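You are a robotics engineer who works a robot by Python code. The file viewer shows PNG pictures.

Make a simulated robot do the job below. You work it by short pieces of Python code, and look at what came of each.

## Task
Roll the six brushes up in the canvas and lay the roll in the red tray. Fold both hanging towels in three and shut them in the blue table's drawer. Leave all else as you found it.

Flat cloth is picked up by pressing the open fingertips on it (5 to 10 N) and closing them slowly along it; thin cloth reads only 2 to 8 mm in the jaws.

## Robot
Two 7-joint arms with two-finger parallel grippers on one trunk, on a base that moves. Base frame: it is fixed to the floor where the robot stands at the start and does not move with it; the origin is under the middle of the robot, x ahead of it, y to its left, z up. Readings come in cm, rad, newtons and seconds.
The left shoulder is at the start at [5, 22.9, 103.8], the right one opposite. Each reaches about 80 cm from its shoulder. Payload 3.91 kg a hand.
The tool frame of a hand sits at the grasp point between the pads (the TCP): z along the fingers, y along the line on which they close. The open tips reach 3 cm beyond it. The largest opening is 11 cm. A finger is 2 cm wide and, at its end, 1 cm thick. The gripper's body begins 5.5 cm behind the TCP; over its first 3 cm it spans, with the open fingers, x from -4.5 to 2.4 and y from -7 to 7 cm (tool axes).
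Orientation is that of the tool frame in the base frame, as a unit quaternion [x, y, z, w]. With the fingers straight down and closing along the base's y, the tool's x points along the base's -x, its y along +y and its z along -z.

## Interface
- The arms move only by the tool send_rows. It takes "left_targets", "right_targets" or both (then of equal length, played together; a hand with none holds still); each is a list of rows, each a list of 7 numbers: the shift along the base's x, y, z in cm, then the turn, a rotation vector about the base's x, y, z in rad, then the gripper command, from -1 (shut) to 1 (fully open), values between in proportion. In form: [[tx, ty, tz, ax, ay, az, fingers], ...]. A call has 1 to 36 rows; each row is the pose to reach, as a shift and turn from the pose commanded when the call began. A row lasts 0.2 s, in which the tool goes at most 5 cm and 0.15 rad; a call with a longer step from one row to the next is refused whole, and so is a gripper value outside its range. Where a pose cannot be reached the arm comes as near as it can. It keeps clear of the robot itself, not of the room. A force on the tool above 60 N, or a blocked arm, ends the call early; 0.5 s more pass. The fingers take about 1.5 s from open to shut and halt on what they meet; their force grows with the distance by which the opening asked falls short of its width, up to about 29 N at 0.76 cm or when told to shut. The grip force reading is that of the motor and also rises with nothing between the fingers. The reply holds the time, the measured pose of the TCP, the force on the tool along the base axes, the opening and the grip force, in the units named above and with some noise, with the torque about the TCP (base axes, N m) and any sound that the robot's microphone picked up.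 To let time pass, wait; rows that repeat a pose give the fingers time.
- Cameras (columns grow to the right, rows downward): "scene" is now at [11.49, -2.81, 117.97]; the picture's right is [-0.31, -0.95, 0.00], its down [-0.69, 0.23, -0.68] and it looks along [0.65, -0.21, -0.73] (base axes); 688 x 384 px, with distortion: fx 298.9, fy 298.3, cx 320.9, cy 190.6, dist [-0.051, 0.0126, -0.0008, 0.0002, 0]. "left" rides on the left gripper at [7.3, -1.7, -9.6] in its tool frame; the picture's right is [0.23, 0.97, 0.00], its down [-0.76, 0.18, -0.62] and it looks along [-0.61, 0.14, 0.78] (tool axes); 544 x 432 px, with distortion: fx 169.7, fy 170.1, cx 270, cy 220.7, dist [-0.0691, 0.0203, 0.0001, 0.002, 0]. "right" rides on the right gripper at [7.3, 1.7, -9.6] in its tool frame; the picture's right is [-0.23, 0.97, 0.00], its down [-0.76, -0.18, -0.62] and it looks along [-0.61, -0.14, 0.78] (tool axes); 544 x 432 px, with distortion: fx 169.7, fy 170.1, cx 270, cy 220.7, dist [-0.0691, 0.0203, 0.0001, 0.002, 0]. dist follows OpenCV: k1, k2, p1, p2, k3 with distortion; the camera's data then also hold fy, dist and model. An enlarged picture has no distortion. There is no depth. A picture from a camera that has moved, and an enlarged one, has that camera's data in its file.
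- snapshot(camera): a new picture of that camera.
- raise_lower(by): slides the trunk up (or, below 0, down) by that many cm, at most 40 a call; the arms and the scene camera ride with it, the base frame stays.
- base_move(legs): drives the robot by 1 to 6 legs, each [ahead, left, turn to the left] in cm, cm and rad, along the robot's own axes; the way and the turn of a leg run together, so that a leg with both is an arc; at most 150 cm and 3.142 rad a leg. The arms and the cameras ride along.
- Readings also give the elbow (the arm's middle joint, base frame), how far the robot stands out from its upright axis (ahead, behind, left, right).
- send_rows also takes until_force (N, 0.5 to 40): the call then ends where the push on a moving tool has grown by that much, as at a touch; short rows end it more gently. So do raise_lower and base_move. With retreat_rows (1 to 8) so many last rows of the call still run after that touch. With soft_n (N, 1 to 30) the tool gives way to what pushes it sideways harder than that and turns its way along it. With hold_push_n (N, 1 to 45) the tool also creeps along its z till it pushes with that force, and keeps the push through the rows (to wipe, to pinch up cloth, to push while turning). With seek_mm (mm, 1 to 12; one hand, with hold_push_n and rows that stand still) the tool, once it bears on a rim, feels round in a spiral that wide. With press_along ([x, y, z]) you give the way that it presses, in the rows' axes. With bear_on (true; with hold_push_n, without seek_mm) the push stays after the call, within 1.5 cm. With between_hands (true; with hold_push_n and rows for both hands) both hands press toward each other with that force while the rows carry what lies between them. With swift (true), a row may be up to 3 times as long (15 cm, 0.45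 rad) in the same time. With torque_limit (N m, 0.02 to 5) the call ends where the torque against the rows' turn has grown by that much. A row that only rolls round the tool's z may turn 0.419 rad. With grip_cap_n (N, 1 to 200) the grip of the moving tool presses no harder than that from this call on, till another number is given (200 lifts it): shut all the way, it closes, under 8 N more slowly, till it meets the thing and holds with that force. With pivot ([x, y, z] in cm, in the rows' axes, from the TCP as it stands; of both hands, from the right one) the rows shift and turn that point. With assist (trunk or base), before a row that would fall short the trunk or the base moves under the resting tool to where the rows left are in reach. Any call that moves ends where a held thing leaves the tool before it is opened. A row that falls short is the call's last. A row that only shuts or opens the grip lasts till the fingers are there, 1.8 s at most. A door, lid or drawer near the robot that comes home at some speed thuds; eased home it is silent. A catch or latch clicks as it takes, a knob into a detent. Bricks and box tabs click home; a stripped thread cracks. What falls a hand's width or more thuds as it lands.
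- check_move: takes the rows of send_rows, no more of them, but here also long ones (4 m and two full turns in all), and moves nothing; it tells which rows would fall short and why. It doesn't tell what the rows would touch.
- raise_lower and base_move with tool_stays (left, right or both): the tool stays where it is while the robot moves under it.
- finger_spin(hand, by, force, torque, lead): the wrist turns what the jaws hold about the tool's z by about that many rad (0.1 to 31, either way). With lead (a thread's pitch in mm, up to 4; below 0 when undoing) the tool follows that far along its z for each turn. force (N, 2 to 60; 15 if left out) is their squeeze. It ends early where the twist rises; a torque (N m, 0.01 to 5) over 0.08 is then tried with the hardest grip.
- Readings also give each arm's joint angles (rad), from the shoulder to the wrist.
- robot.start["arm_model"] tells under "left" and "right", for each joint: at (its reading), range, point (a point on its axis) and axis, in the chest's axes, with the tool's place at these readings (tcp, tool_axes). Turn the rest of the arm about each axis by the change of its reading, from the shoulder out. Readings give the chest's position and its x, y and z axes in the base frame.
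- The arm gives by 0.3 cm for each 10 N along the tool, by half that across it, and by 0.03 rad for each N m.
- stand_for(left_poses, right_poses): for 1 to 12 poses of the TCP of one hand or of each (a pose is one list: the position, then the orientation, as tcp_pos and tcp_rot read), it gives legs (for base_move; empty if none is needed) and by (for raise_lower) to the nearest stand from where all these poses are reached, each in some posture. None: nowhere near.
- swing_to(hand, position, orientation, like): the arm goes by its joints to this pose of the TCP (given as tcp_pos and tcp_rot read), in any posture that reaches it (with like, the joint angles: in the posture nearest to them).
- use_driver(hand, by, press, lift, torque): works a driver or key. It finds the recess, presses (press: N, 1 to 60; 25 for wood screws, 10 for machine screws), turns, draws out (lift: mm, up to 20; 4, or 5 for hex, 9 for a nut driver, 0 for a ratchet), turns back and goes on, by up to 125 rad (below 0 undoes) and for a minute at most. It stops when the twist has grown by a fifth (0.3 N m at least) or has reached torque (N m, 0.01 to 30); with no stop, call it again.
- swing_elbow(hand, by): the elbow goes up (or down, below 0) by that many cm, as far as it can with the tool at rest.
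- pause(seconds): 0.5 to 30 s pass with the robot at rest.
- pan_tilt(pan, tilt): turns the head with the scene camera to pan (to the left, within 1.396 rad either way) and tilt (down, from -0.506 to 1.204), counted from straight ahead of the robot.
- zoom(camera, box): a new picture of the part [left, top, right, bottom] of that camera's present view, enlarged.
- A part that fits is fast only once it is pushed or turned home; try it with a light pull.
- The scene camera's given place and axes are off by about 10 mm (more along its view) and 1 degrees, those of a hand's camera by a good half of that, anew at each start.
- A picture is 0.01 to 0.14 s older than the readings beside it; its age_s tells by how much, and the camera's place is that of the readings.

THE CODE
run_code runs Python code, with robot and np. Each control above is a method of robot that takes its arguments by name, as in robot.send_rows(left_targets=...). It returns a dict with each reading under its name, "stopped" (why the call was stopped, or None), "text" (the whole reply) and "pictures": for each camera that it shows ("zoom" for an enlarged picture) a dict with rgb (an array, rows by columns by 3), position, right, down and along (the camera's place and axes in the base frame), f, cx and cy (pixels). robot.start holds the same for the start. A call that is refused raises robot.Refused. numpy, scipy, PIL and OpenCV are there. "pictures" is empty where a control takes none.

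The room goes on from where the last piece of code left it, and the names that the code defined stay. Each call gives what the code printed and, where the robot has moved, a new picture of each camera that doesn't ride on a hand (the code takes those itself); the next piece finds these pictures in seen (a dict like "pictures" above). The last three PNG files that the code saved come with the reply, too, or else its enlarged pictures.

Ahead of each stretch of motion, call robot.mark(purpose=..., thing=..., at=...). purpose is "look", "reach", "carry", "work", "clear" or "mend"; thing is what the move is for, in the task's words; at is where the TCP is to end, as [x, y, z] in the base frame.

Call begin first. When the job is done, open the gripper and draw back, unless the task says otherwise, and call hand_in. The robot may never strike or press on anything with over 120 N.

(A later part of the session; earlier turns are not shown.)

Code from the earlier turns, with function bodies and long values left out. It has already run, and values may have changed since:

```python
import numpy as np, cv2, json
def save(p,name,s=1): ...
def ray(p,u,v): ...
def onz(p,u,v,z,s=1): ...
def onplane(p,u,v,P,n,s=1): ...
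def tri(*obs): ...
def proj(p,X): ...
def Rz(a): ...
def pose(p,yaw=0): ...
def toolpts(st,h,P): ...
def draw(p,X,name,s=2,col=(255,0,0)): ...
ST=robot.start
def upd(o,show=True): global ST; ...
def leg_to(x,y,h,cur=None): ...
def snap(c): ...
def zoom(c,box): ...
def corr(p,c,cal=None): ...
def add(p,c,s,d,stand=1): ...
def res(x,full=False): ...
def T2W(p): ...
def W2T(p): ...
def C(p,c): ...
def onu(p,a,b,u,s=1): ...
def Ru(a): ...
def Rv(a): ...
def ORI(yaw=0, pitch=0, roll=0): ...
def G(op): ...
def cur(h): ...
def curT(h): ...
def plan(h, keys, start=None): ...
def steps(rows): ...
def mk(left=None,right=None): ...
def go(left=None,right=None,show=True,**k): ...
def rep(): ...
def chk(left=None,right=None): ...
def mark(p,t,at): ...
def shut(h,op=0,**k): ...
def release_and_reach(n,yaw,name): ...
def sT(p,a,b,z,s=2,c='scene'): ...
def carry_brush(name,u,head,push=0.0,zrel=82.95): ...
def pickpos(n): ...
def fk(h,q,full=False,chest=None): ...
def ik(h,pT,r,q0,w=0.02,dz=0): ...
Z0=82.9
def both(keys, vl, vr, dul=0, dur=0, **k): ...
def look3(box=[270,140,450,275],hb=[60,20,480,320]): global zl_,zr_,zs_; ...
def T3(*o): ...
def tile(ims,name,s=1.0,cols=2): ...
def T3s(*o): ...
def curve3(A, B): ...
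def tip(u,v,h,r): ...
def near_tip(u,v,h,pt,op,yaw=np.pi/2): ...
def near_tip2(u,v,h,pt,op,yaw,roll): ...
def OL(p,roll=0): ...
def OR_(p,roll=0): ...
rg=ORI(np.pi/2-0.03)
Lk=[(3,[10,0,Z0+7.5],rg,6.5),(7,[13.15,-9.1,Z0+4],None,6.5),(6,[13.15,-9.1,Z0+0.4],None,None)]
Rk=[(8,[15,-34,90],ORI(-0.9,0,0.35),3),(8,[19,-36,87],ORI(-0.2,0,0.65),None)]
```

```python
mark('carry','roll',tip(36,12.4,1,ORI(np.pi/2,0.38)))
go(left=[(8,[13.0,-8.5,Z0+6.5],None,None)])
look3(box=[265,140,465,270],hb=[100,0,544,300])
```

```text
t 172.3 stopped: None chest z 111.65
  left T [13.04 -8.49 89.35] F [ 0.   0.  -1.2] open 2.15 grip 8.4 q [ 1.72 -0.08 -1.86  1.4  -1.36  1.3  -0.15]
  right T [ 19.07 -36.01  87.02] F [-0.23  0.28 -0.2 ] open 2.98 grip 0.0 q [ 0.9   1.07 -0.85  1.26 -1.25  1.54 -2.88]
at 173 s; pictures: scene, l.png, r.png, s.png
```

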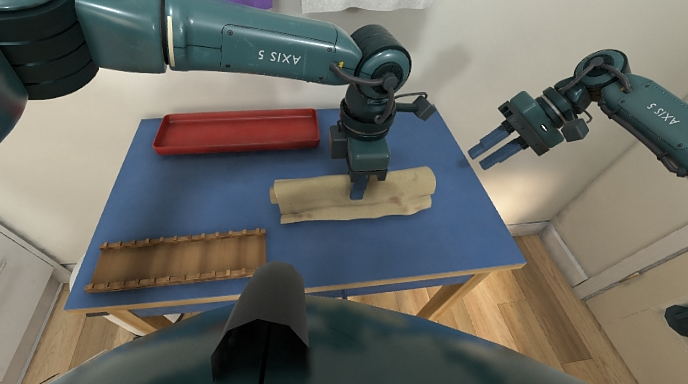

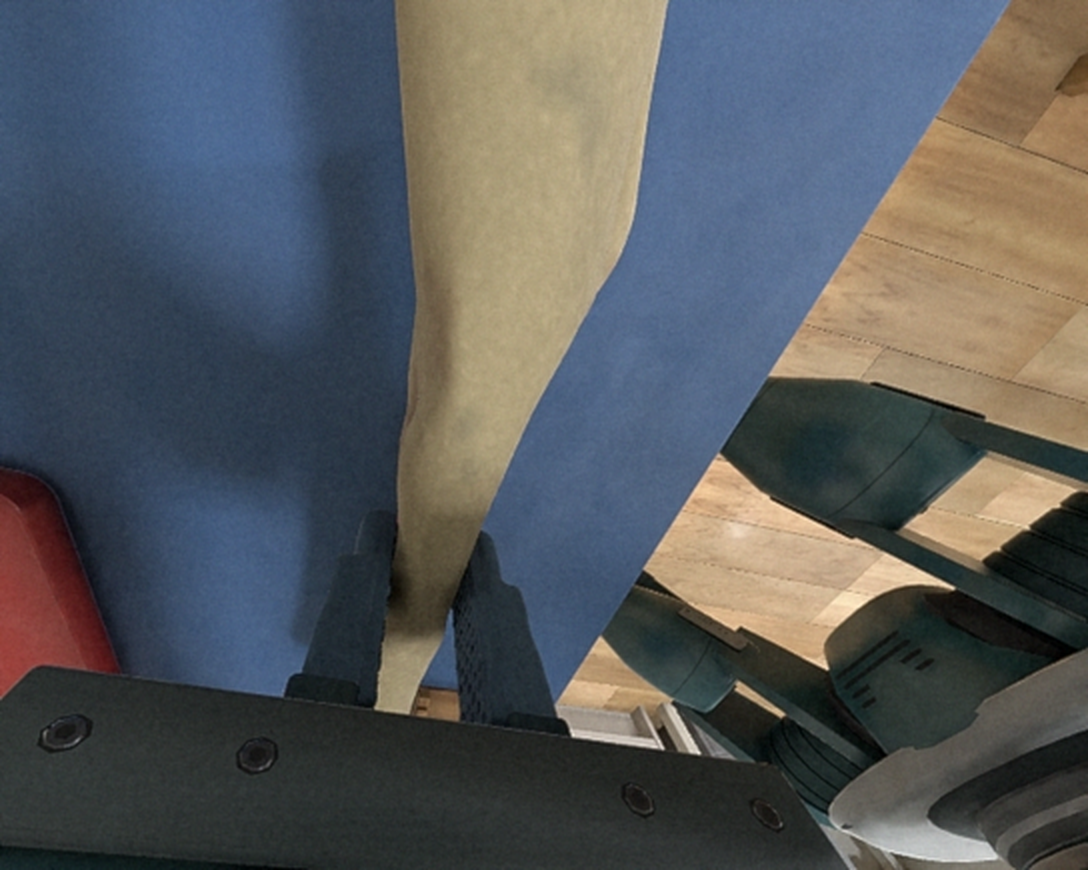

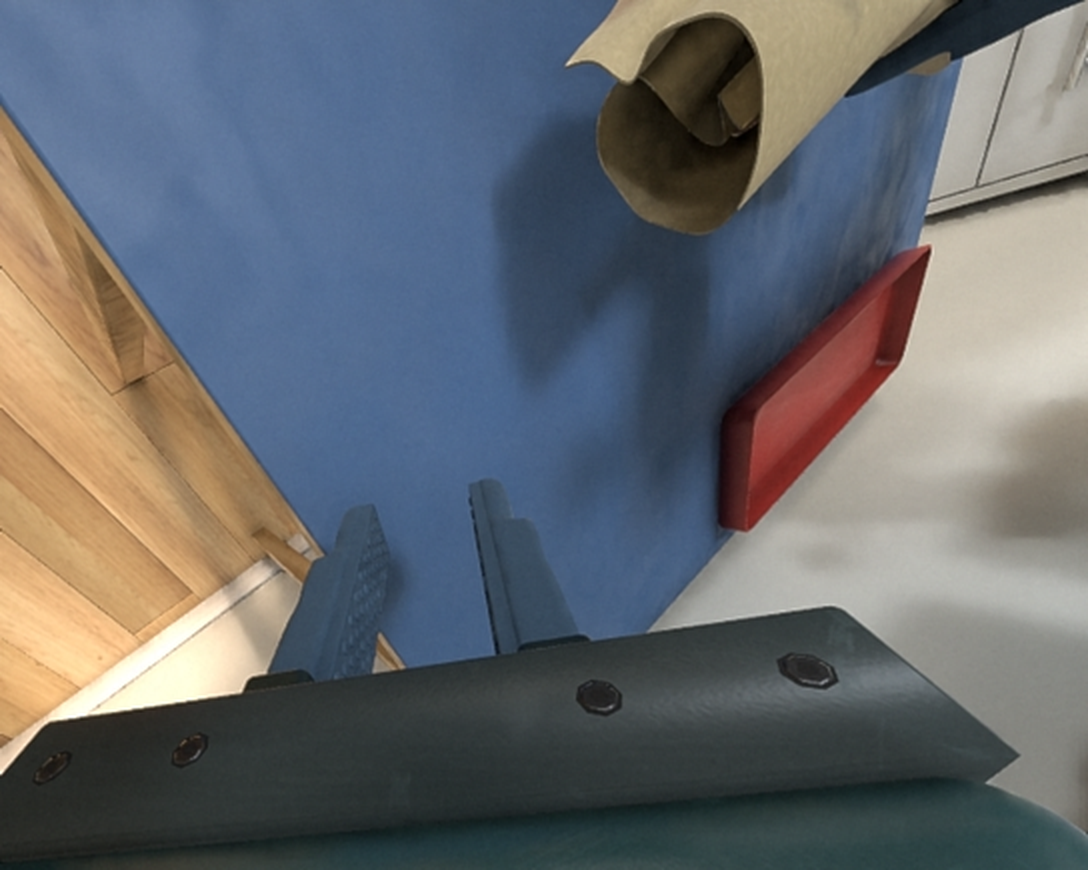

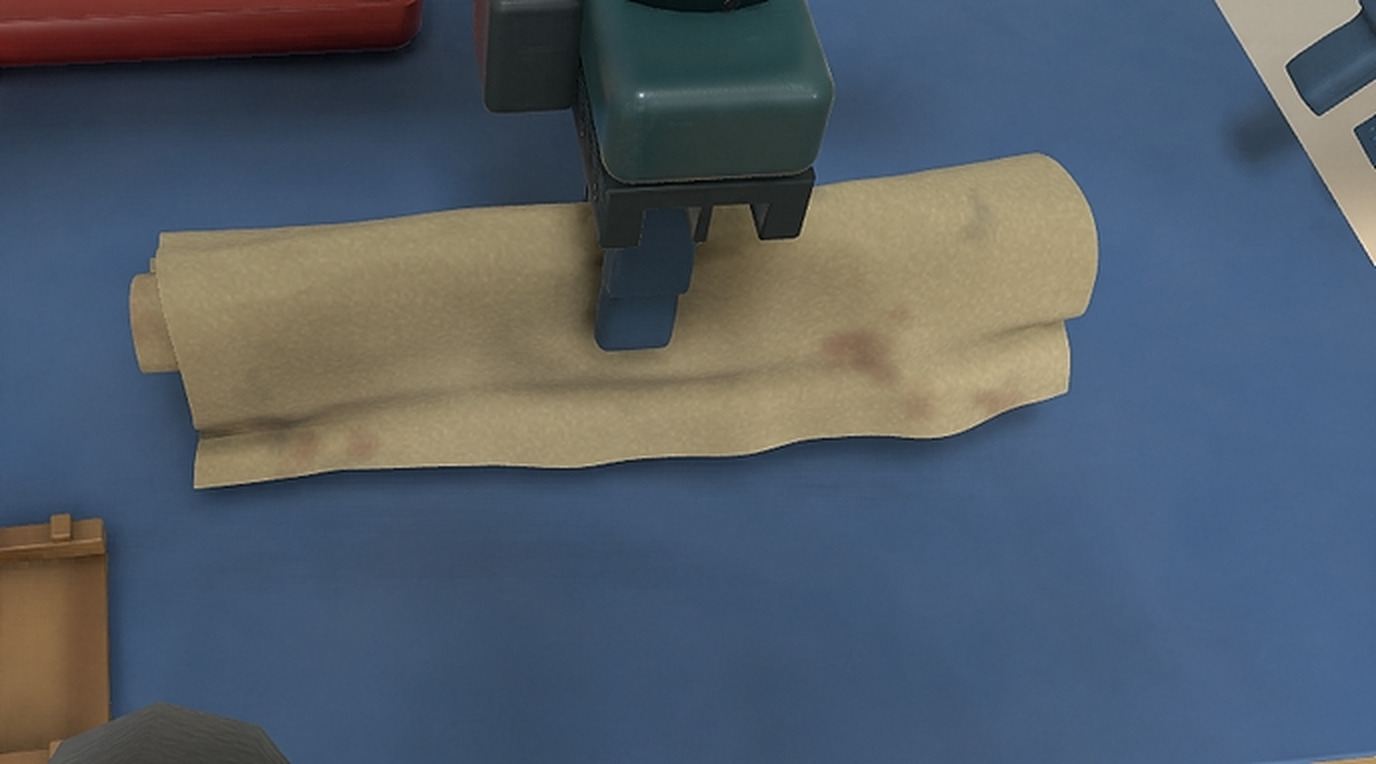

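```python
c=curT('left')
print('tail edge',[onu(C(zs_,'scene'),a,b,c[0]-1.3,2) for a,b in [(194,488),(560,467),(940,437),(1068,392)]], 'tips z',c[2]-3)
print('R corner',T3((zs_,'scene',1068,392),(zr_,'right',565,66)))
YT=np.pi/2+0.027
r5=ORI(YT,0.5);r45=ORI(YT,0.45)
Lk=[(8,tip(23,4,8.5,ORI(YT,0.3)),ORI(YT,0.3),None),(6,tip(34.5,12.2,8.0,r5),r5,None),(6,tip(40.4,12.4,5.3,r5),None,None)]
chk(left=Lk)
go(left=Lk)
look3(box=[140,70,340,185],hb=[100,0,544,300])
```

```text
tail edge [array([11.74,  4.05, 79.95]), array([11.74, -7.28, 79.4 ]), array([ 11.74, -19.59,  79.29]), array([ 11.74, -23.21,  81.25])] tips z 86.35
R corner (array([ 10.38, -22.13,  83.19]), 0.07)
left_targets 20 (np.float64(2.7), np.float64(0.038))
every row is in reach
t 177.2 stopped: None chest z 111.71
  left T [39.02 12.39 87.84] F [-0.56  0.54 -1.9 ] open 2.1 grip 8.5 q [ 1.66  0.25 -2.03  1.04 -1.69  0.91 -0.59]
  right T [ 19.07 -36.02  87.02] F [ 0.   0.  -0.2] open 2.98 grip 0.0 q [ 0.91  1.07 -0.87  1.26 -1.24  1.53 -2.88]
at 179 s; pictures: scene, l.png, r.png, s.png
```

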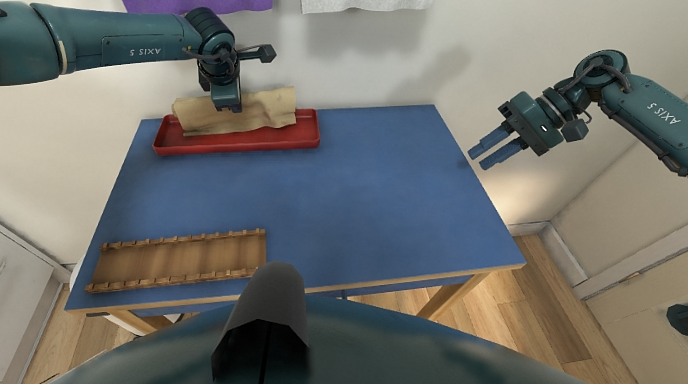

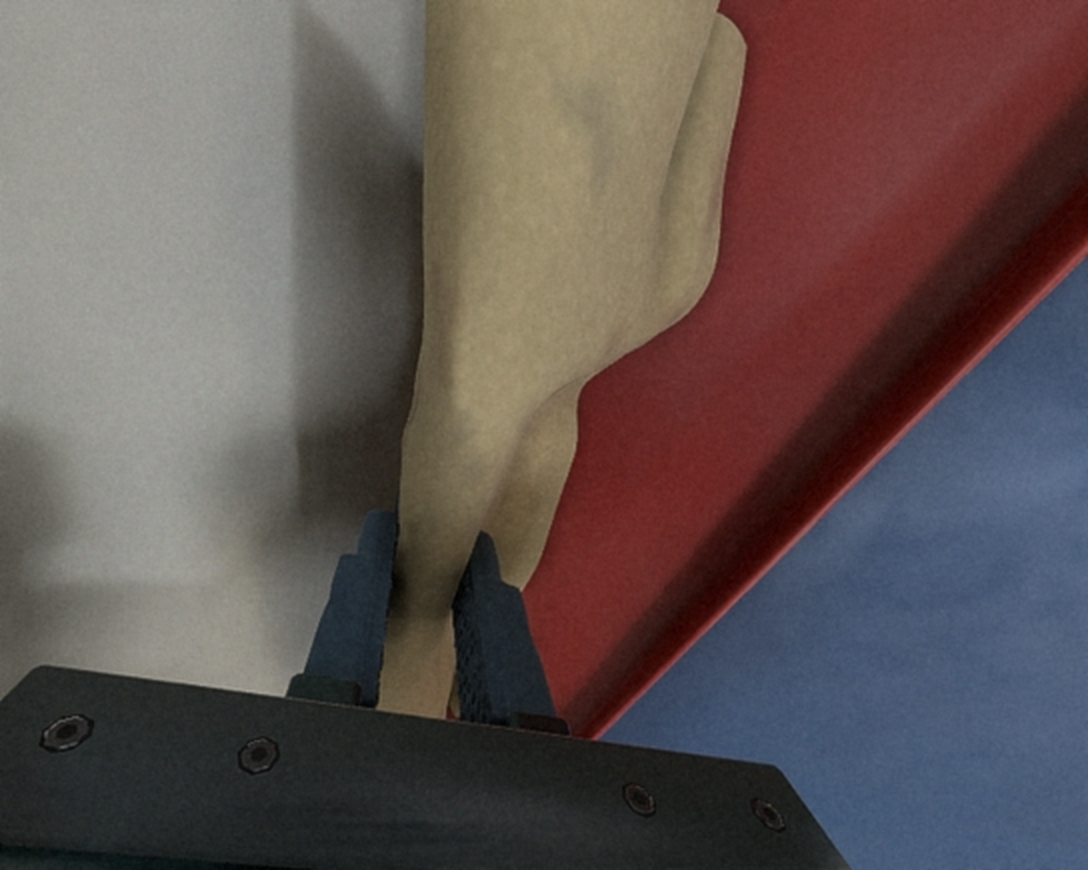

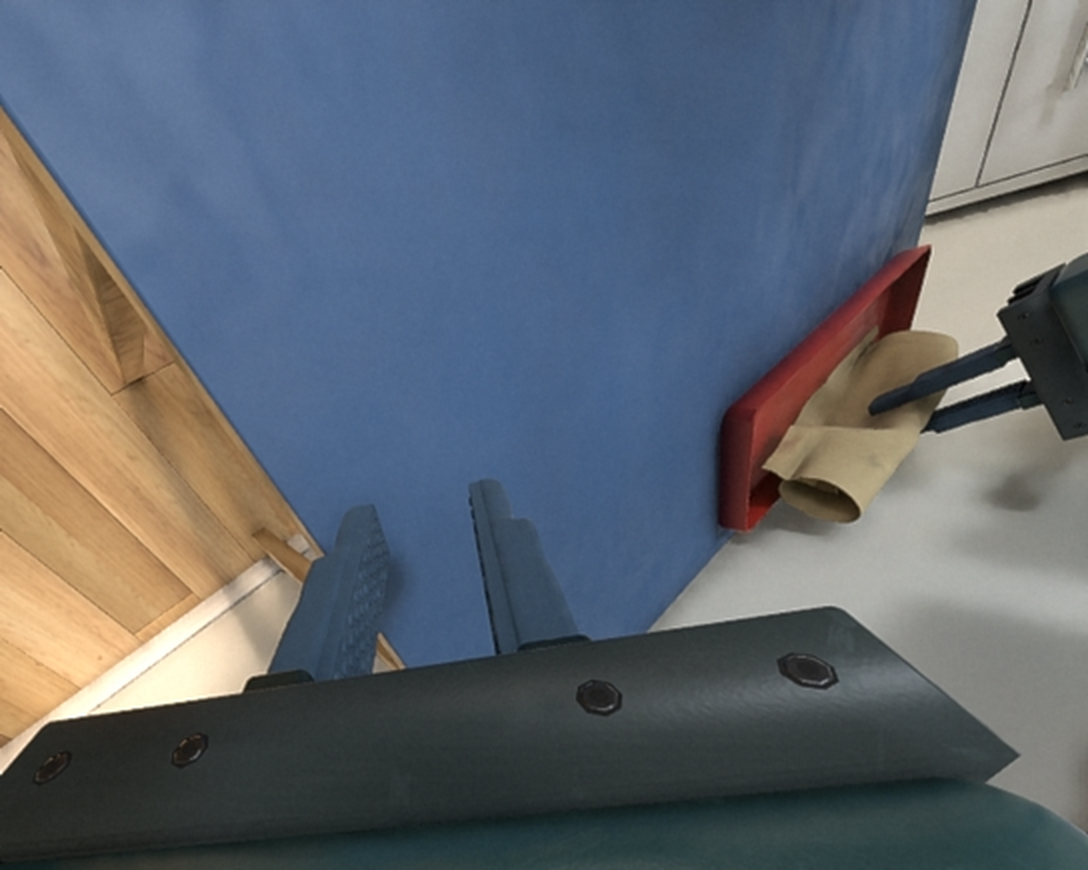

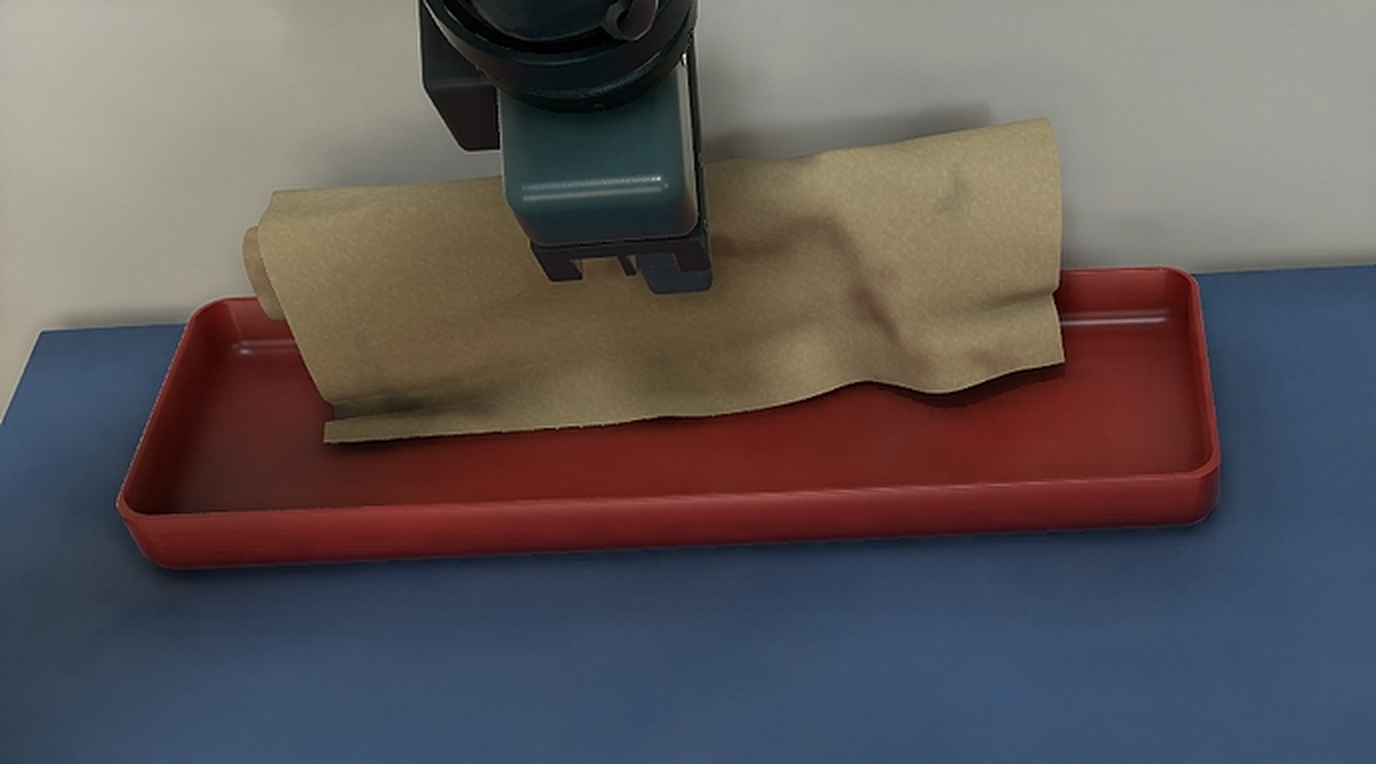

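```python
r6=ORI(YT,0.62)
go(left=[(5,tip(40.3,12.4,7.6,r6),r6,None)])
zs_=zoom('scene',[140,60,340,175]);save(zs_,'s.png',2)
zr_=zoom('right',[380,110,510,230]);save(zr_,'r.png',2)
zl_=zoom('left',[200,0,440,220]);save(zl_,'l.png',2)
```

```text
t 181.4 stopped: None chest z 111.71
  left T [38.54 12.44 89.97] F [-0.87  0.61 -2.4 ] open 2.08 grip 7.5 q [ 1.73  0.3  -2.07  1.21 -1.85  0.86 -0.39]
  right T [ 19.07 -36.02  87.01] F [-0.27 -0.33 -0.2 ] open 2.98 grip 0.0 q [ 0.91  1.07 -0.87  1.26 -1.24  1.53 -2.88]
at 183 s; pictures: scene, s.png, r.png, l.png
```

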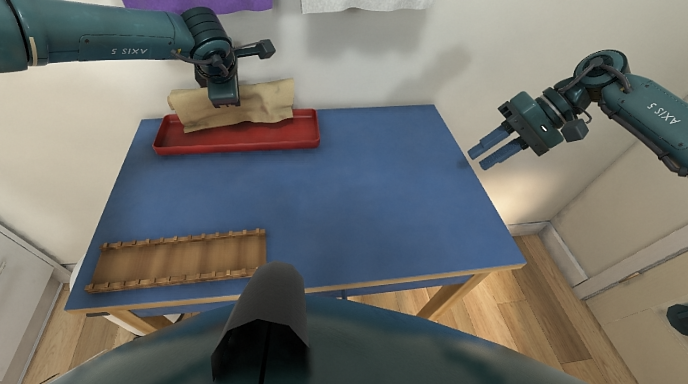

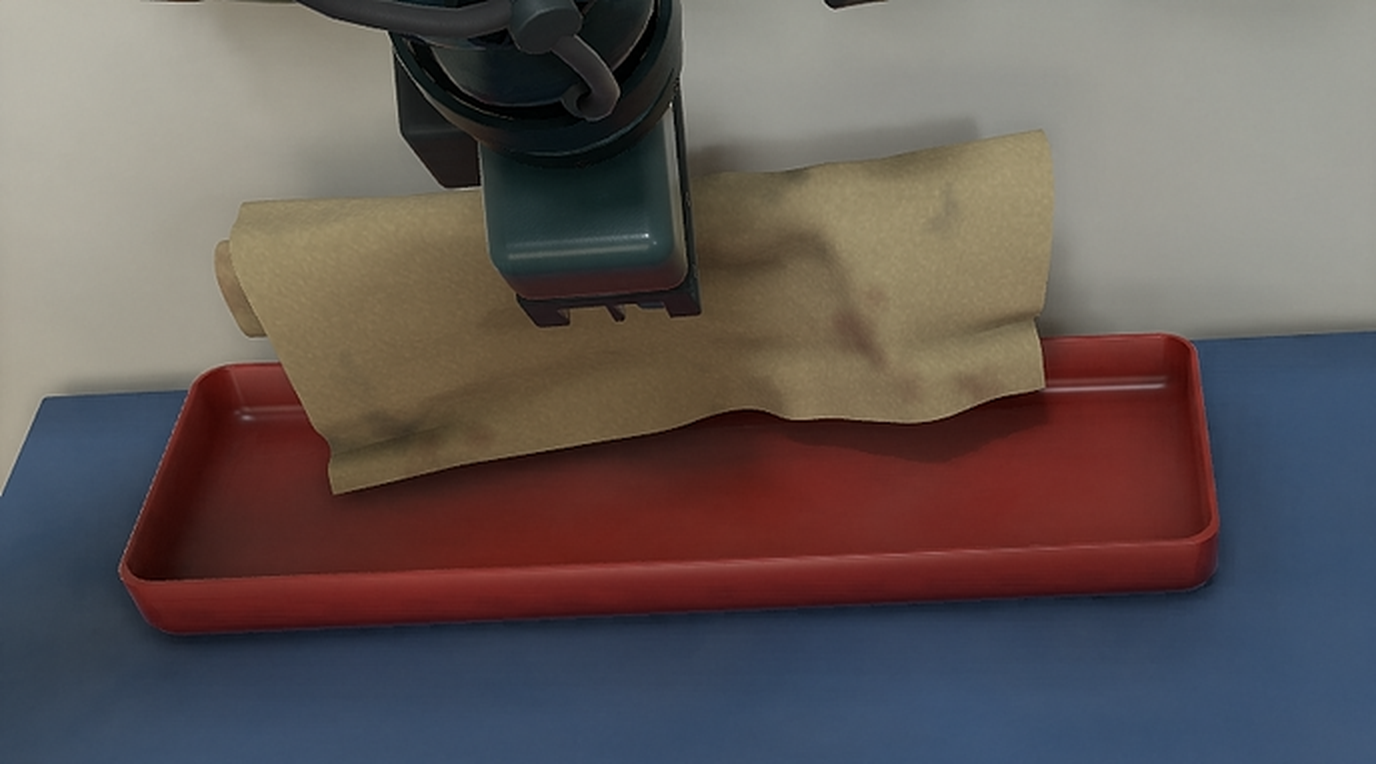

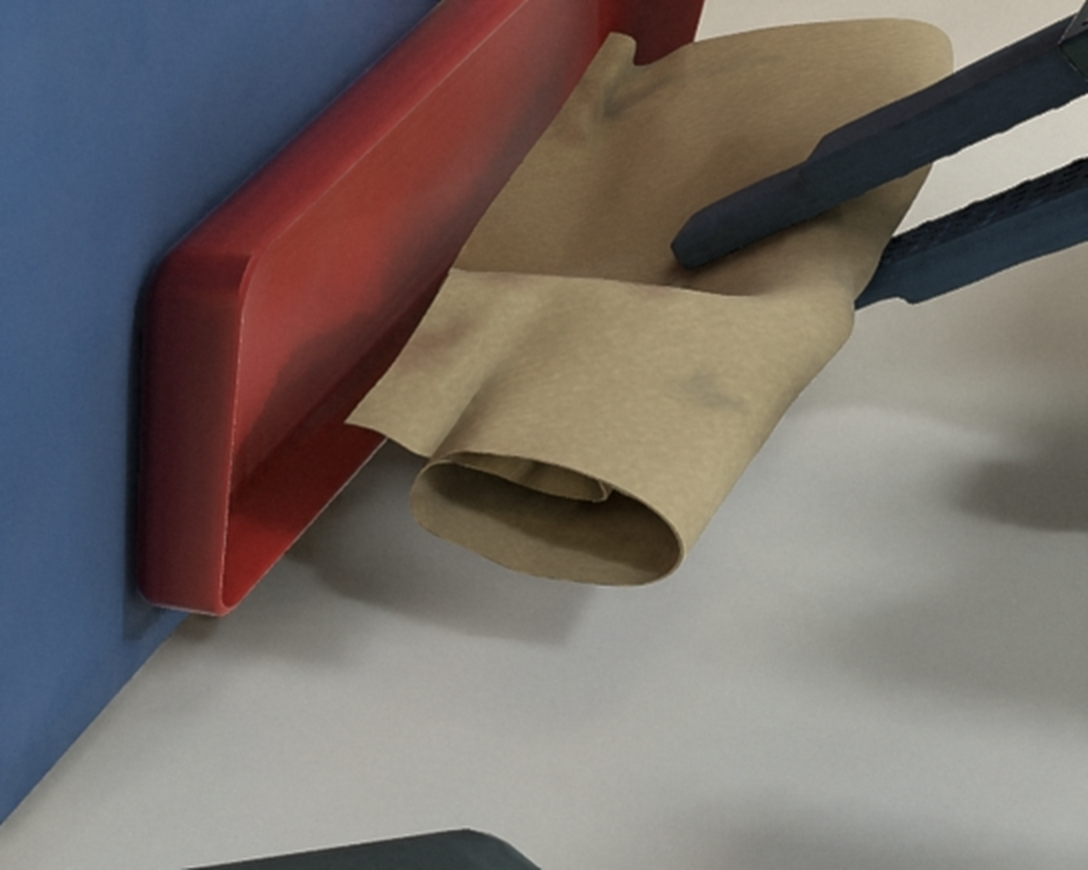

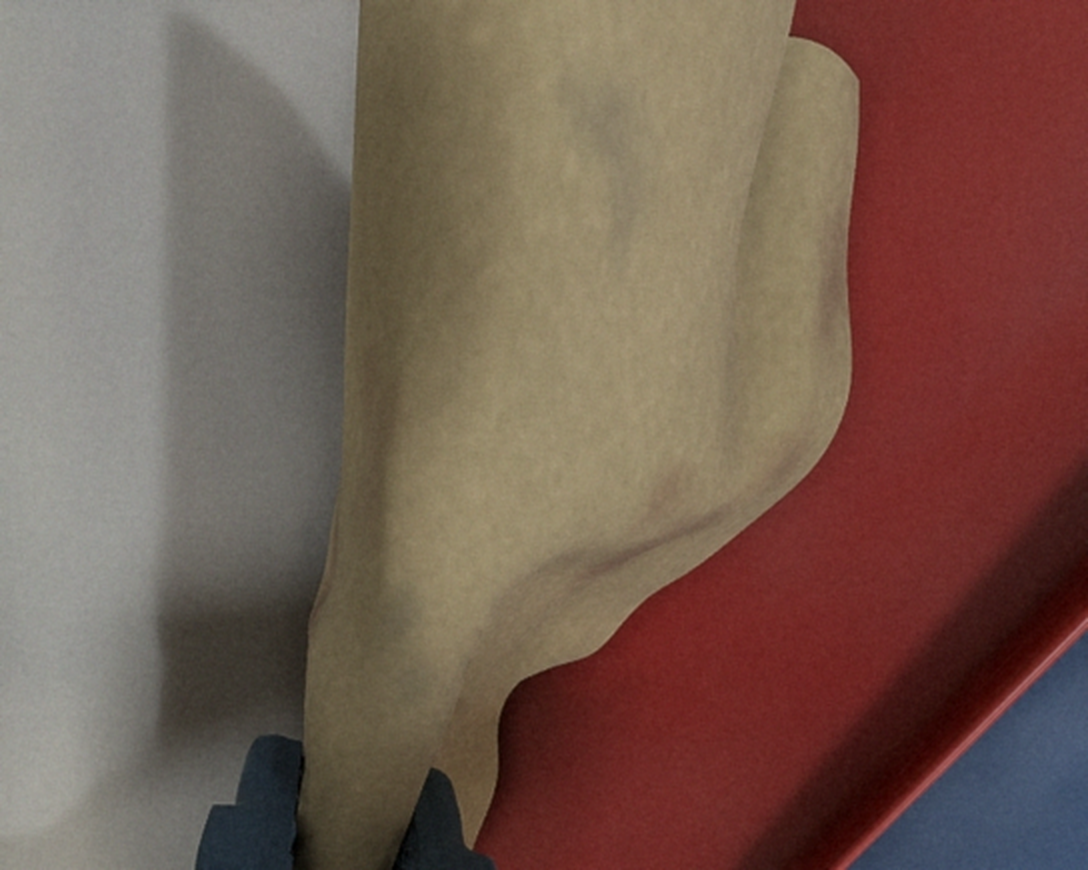

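```python
Y2=YT+np.pi
rA=ORI(YT+0.25,0.4);rB=ORI(YT+np.pi/2,0.15);rC=ORI(Y2-0.25,0.15);rD=ORI(Y2,0.3)
Lk=[(5,tip(33,11.5,10,rA),rA,None),(10,tip(24,10,10,rB),rB,None),(10,tip(23,11.5,9,rC),rC,None),(4,tip(26.5,12.4,6.5,rD),rD,None)]
r_=ORI(Y2,0.45)
Lk2=[(3,tip(32,12.4,4.8,r_),r_,None),(2,tip(36,12.4,3.8,r_),None,None),(2,tip(38.3,12.4,1.3,r_),None,None)]
chk(left=Lk+Lk2)
```

```text
left_targets 36 (np.float64(2.15), np.float64(0.134))
every row is in reach
at 183 s; pictures: scene
```

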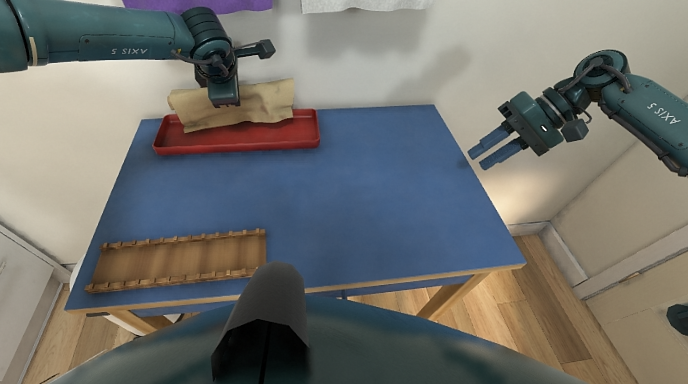

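```python
mark('mend','roll',Lk[-1][1])
go(left=Lk)
zs_=zoom('scene',[130,80,340,200]);save(zs_,'s.png',2)
zr_=zoom('right',[340,20,520,200]);save(zr_,'r.png',2)
```

```text
t 190.2 stopped: stopped in row 29 (left hand): the held thing left the tool; the commanded pose is now the measured one chest z 111.66
  left T [25.64 12.38 89.26] F [-0.45  0.45 -0.6 ] open 0.9 grip 0.1 q [ 1.88  0.42 -2.13  1.61 -1.59  1.02  2.82]
  right T [ 19.06 -36.02  87.02] F [ 0.02 -0.2  -0.2 ] open 2.98 grip 0.1 q [ 0.91  1.07 -0.87  1.26 -1.24  1.54 -2.88]
at 190 s; pictures: scene, s.png, r.png
```

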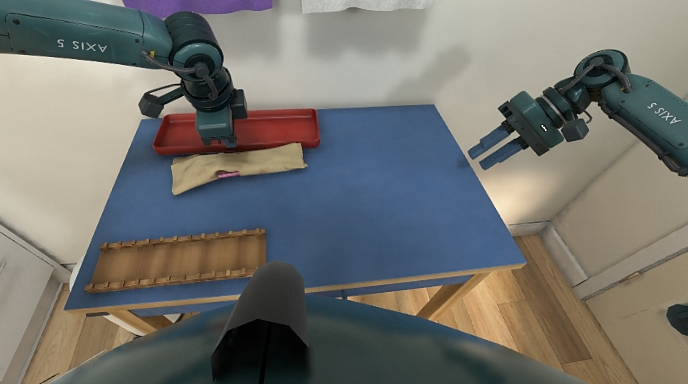

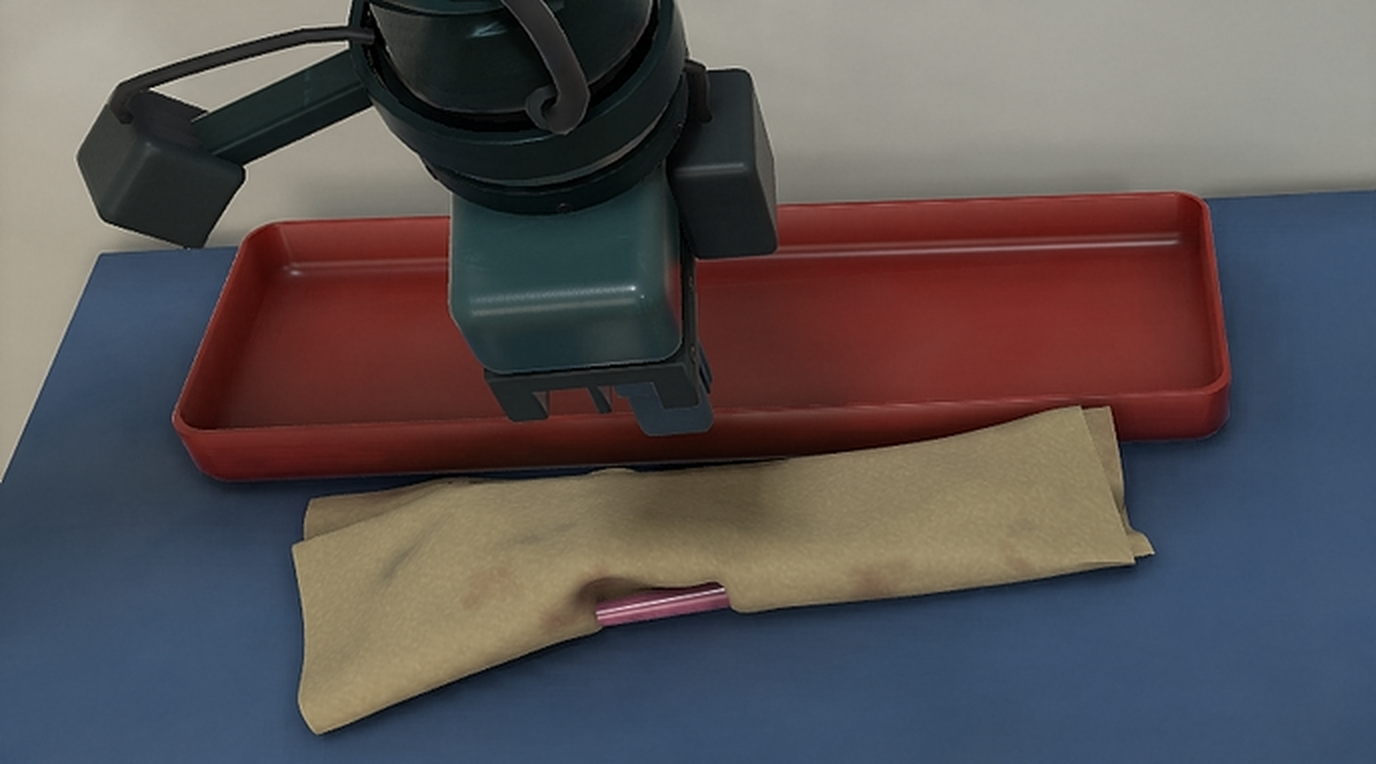

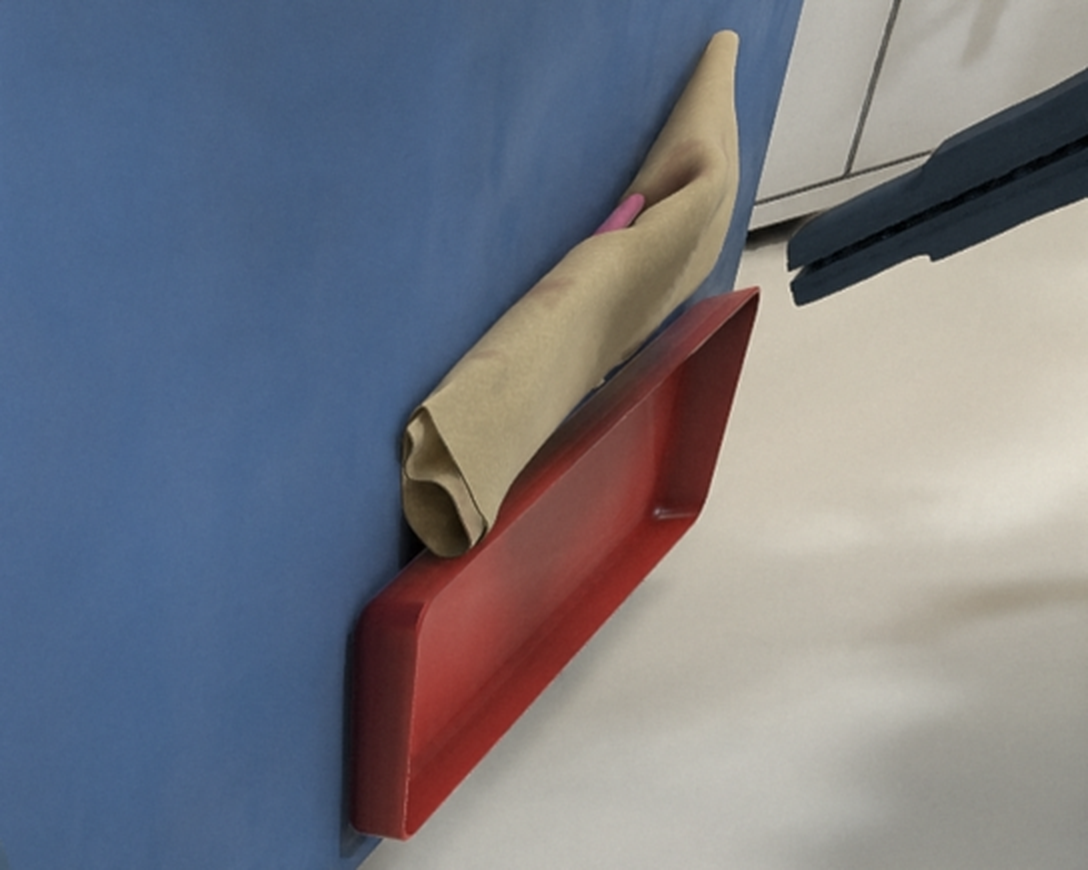

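```python
print(ST['text'])
zs2=zoom('scene',[195,150,270,195]);save(zs2,'a.png',2)
zl_=zoom('left',[60,0,480,320]);save(zl_,'l.png',2)
zr2=zoom('right',[425,35,485,95]);save(zr2,'r.png',2)
```

```text
time_s: 190.2
left_tcp_pos: [77.32, -8.11, 89.26]
left_tcp_rot: [0.726, 0.671, 0.098, 0.113]
left_ft_force: [-0.4, 0.5, -0.6]
left_ft_torque: [-0.07, -0.03, -0.02]
left_opening: 0.9
left_grasp_force: 0.1
left_joint angles: [1.876, 0.419, -2.133, 1.613, -1.592, 1.018, 2.819]
left_elbow: [59.52, 17.2, 119.42]
right_tcp_pos: [65.52, -55.51, 87.02]
right_tcp_rot: [0.148, 0.937, 0.316, -0.015]
right_ft_force: [0.0, -0.2, -0.2]
right_ft_torque: [0.03, -0.02, 0.01]
right_opening: 2.98
right_grasp_force: 0.1
right_joint angles: [0.908, 1.073, -0.869, 1.265, -1.243, 1.536, -2.885]
right_elbow: [34.4, -63.59, 102.7]
left joints allow a turn about the tool's z of: [5.76, -0.175]
trunk travel left (down, up): [-33.7, 16.6]
robot x, y, heading: [22.3, -12.18, -0.133]
stands out: [58.0, 30.0, 41.0, 56.0]
chest position: [22.42, -12.24, 111.66]
chest axes: [[0.9917, -0.1285, 0.0], [0.1285, 0.9917, 0.0], [0.0, 0.0, 1.0]]
head pan, tilt: [-0.099, 0.901]
stopped in row 29 (left hand): the held thing left the tool; the commanded pose is now the measured one
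at 190 s; pictures: a.png, l.png, r.png
```

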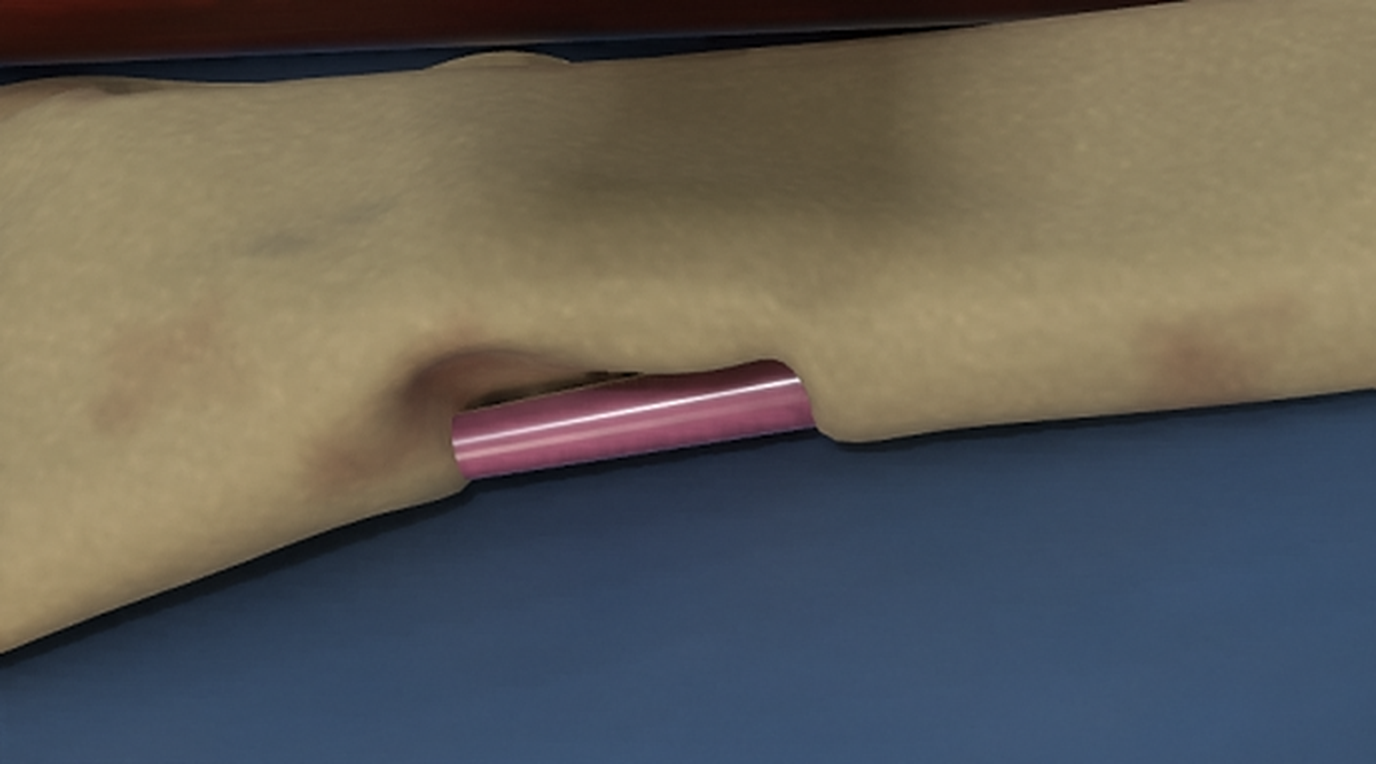

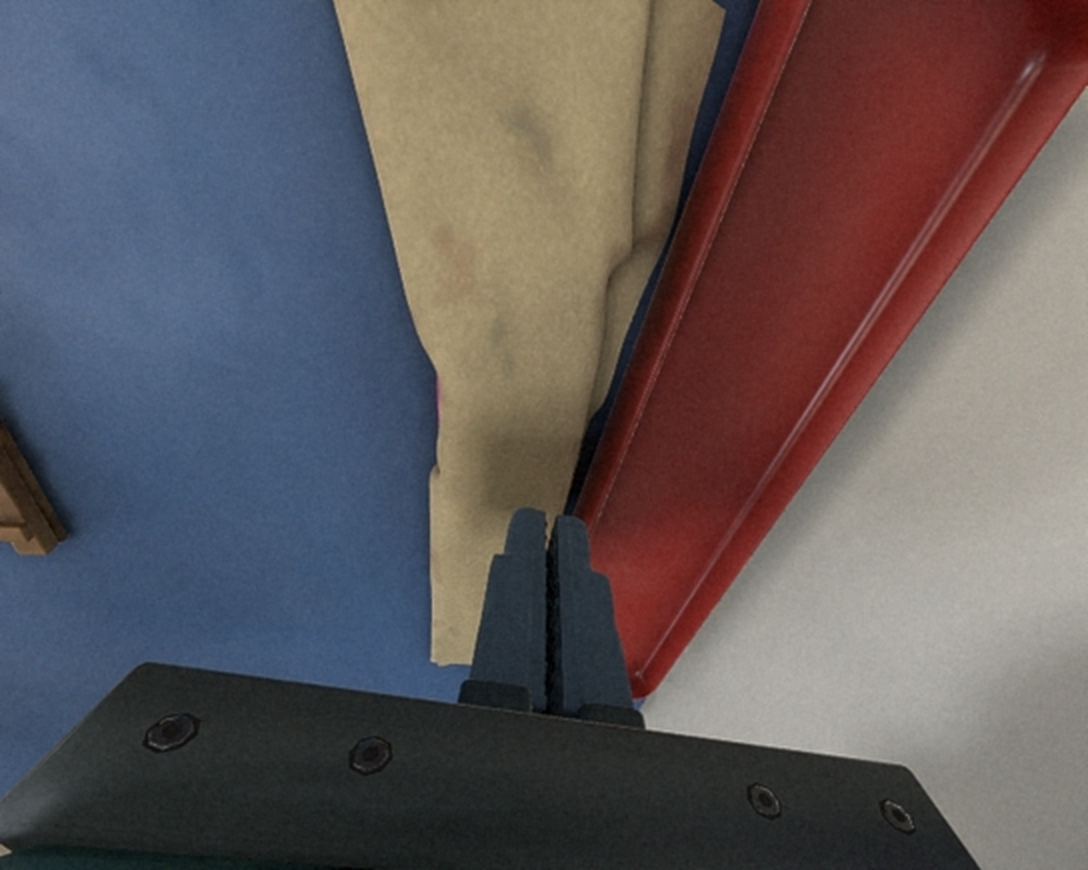

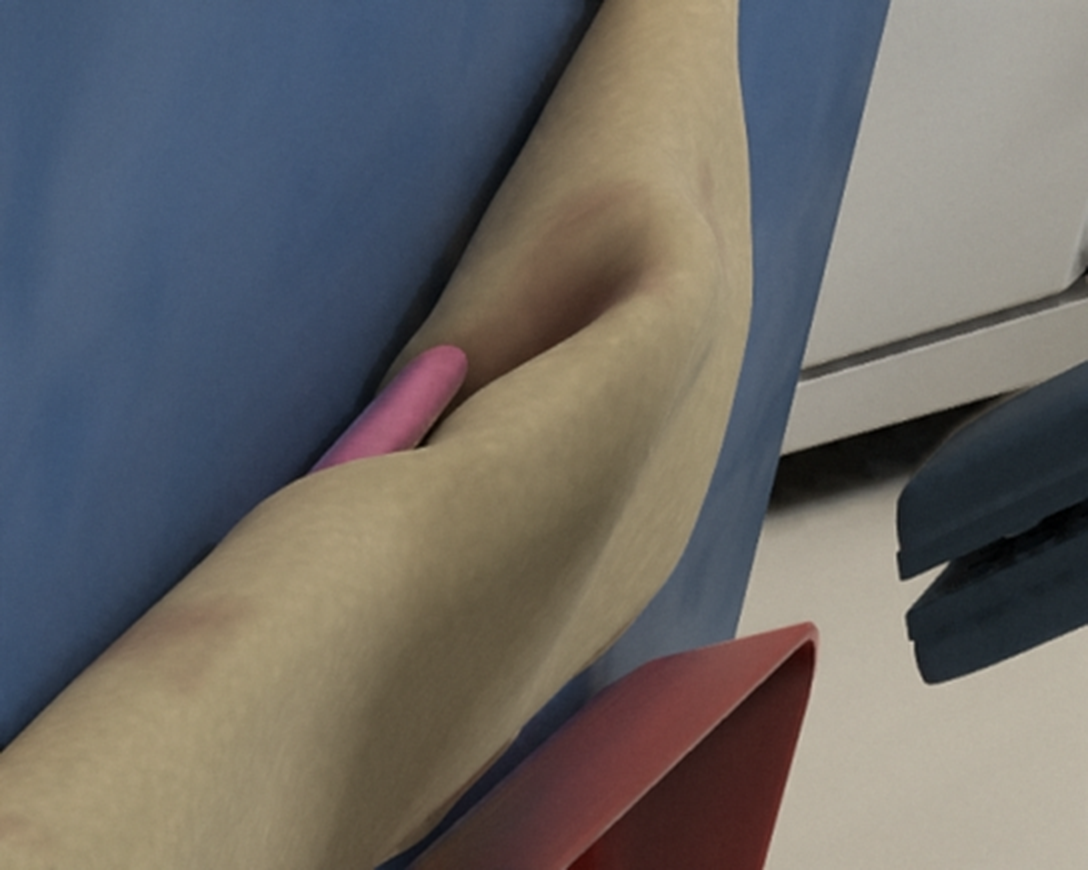

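```python
upd(robot.pause(seconds=2),False)
zs3=zoom('scene',[195,150,270,195]);save(zs3,'a.png',2)
print(np.abs(zs3['rgb'].astype(int)-zs2['rgb']).mean())
print('pink',sT(zs3,455,447,80.3),sT(zs3,810,397,80.3))
zs_=zoom('scene',[130,80,340,200])
print('outline near',[sT(zs_,a,b,80.0)[:2] for a,b in [(316,733),(480,668),(600,630),(740,611),(950,586),(1135,562),(1153,552)]])
print('outline far',[sT(zs_,a,b,z)[:2] for a,b,z in [(310,497,80),(450,479,80.3),(620,468,80.3),(850,453,81.5),(1080,406,81.8)]])
zr2=zoom('right',[390,85,450,145]);save(zr2,'r.png',2)
zl2=zoom('left',[200,0,400,160]);save(zl2,'l.png',2)
```

```text
0.8135463594301717
pink [23.74 15.86 80.3 ] [24.16 11.8  80.3 ]
outline near [array([19.98, 23.83]), array([22.12, 19.32]), array([23.36, 15.81]), array([23.76, 11.48]), array([24.23,  4.8 ]), array([24.75, -1.26]), array([25.15, -1.89])]
outline far [array([30.24, 25.93]), array([30.37, 21.32]), array([30.41, 15.75]), array([29.17,  7.87]), array([30.47,  0.12])]
at 192 s; pictures: scene, a.png, r.png, l.png
```

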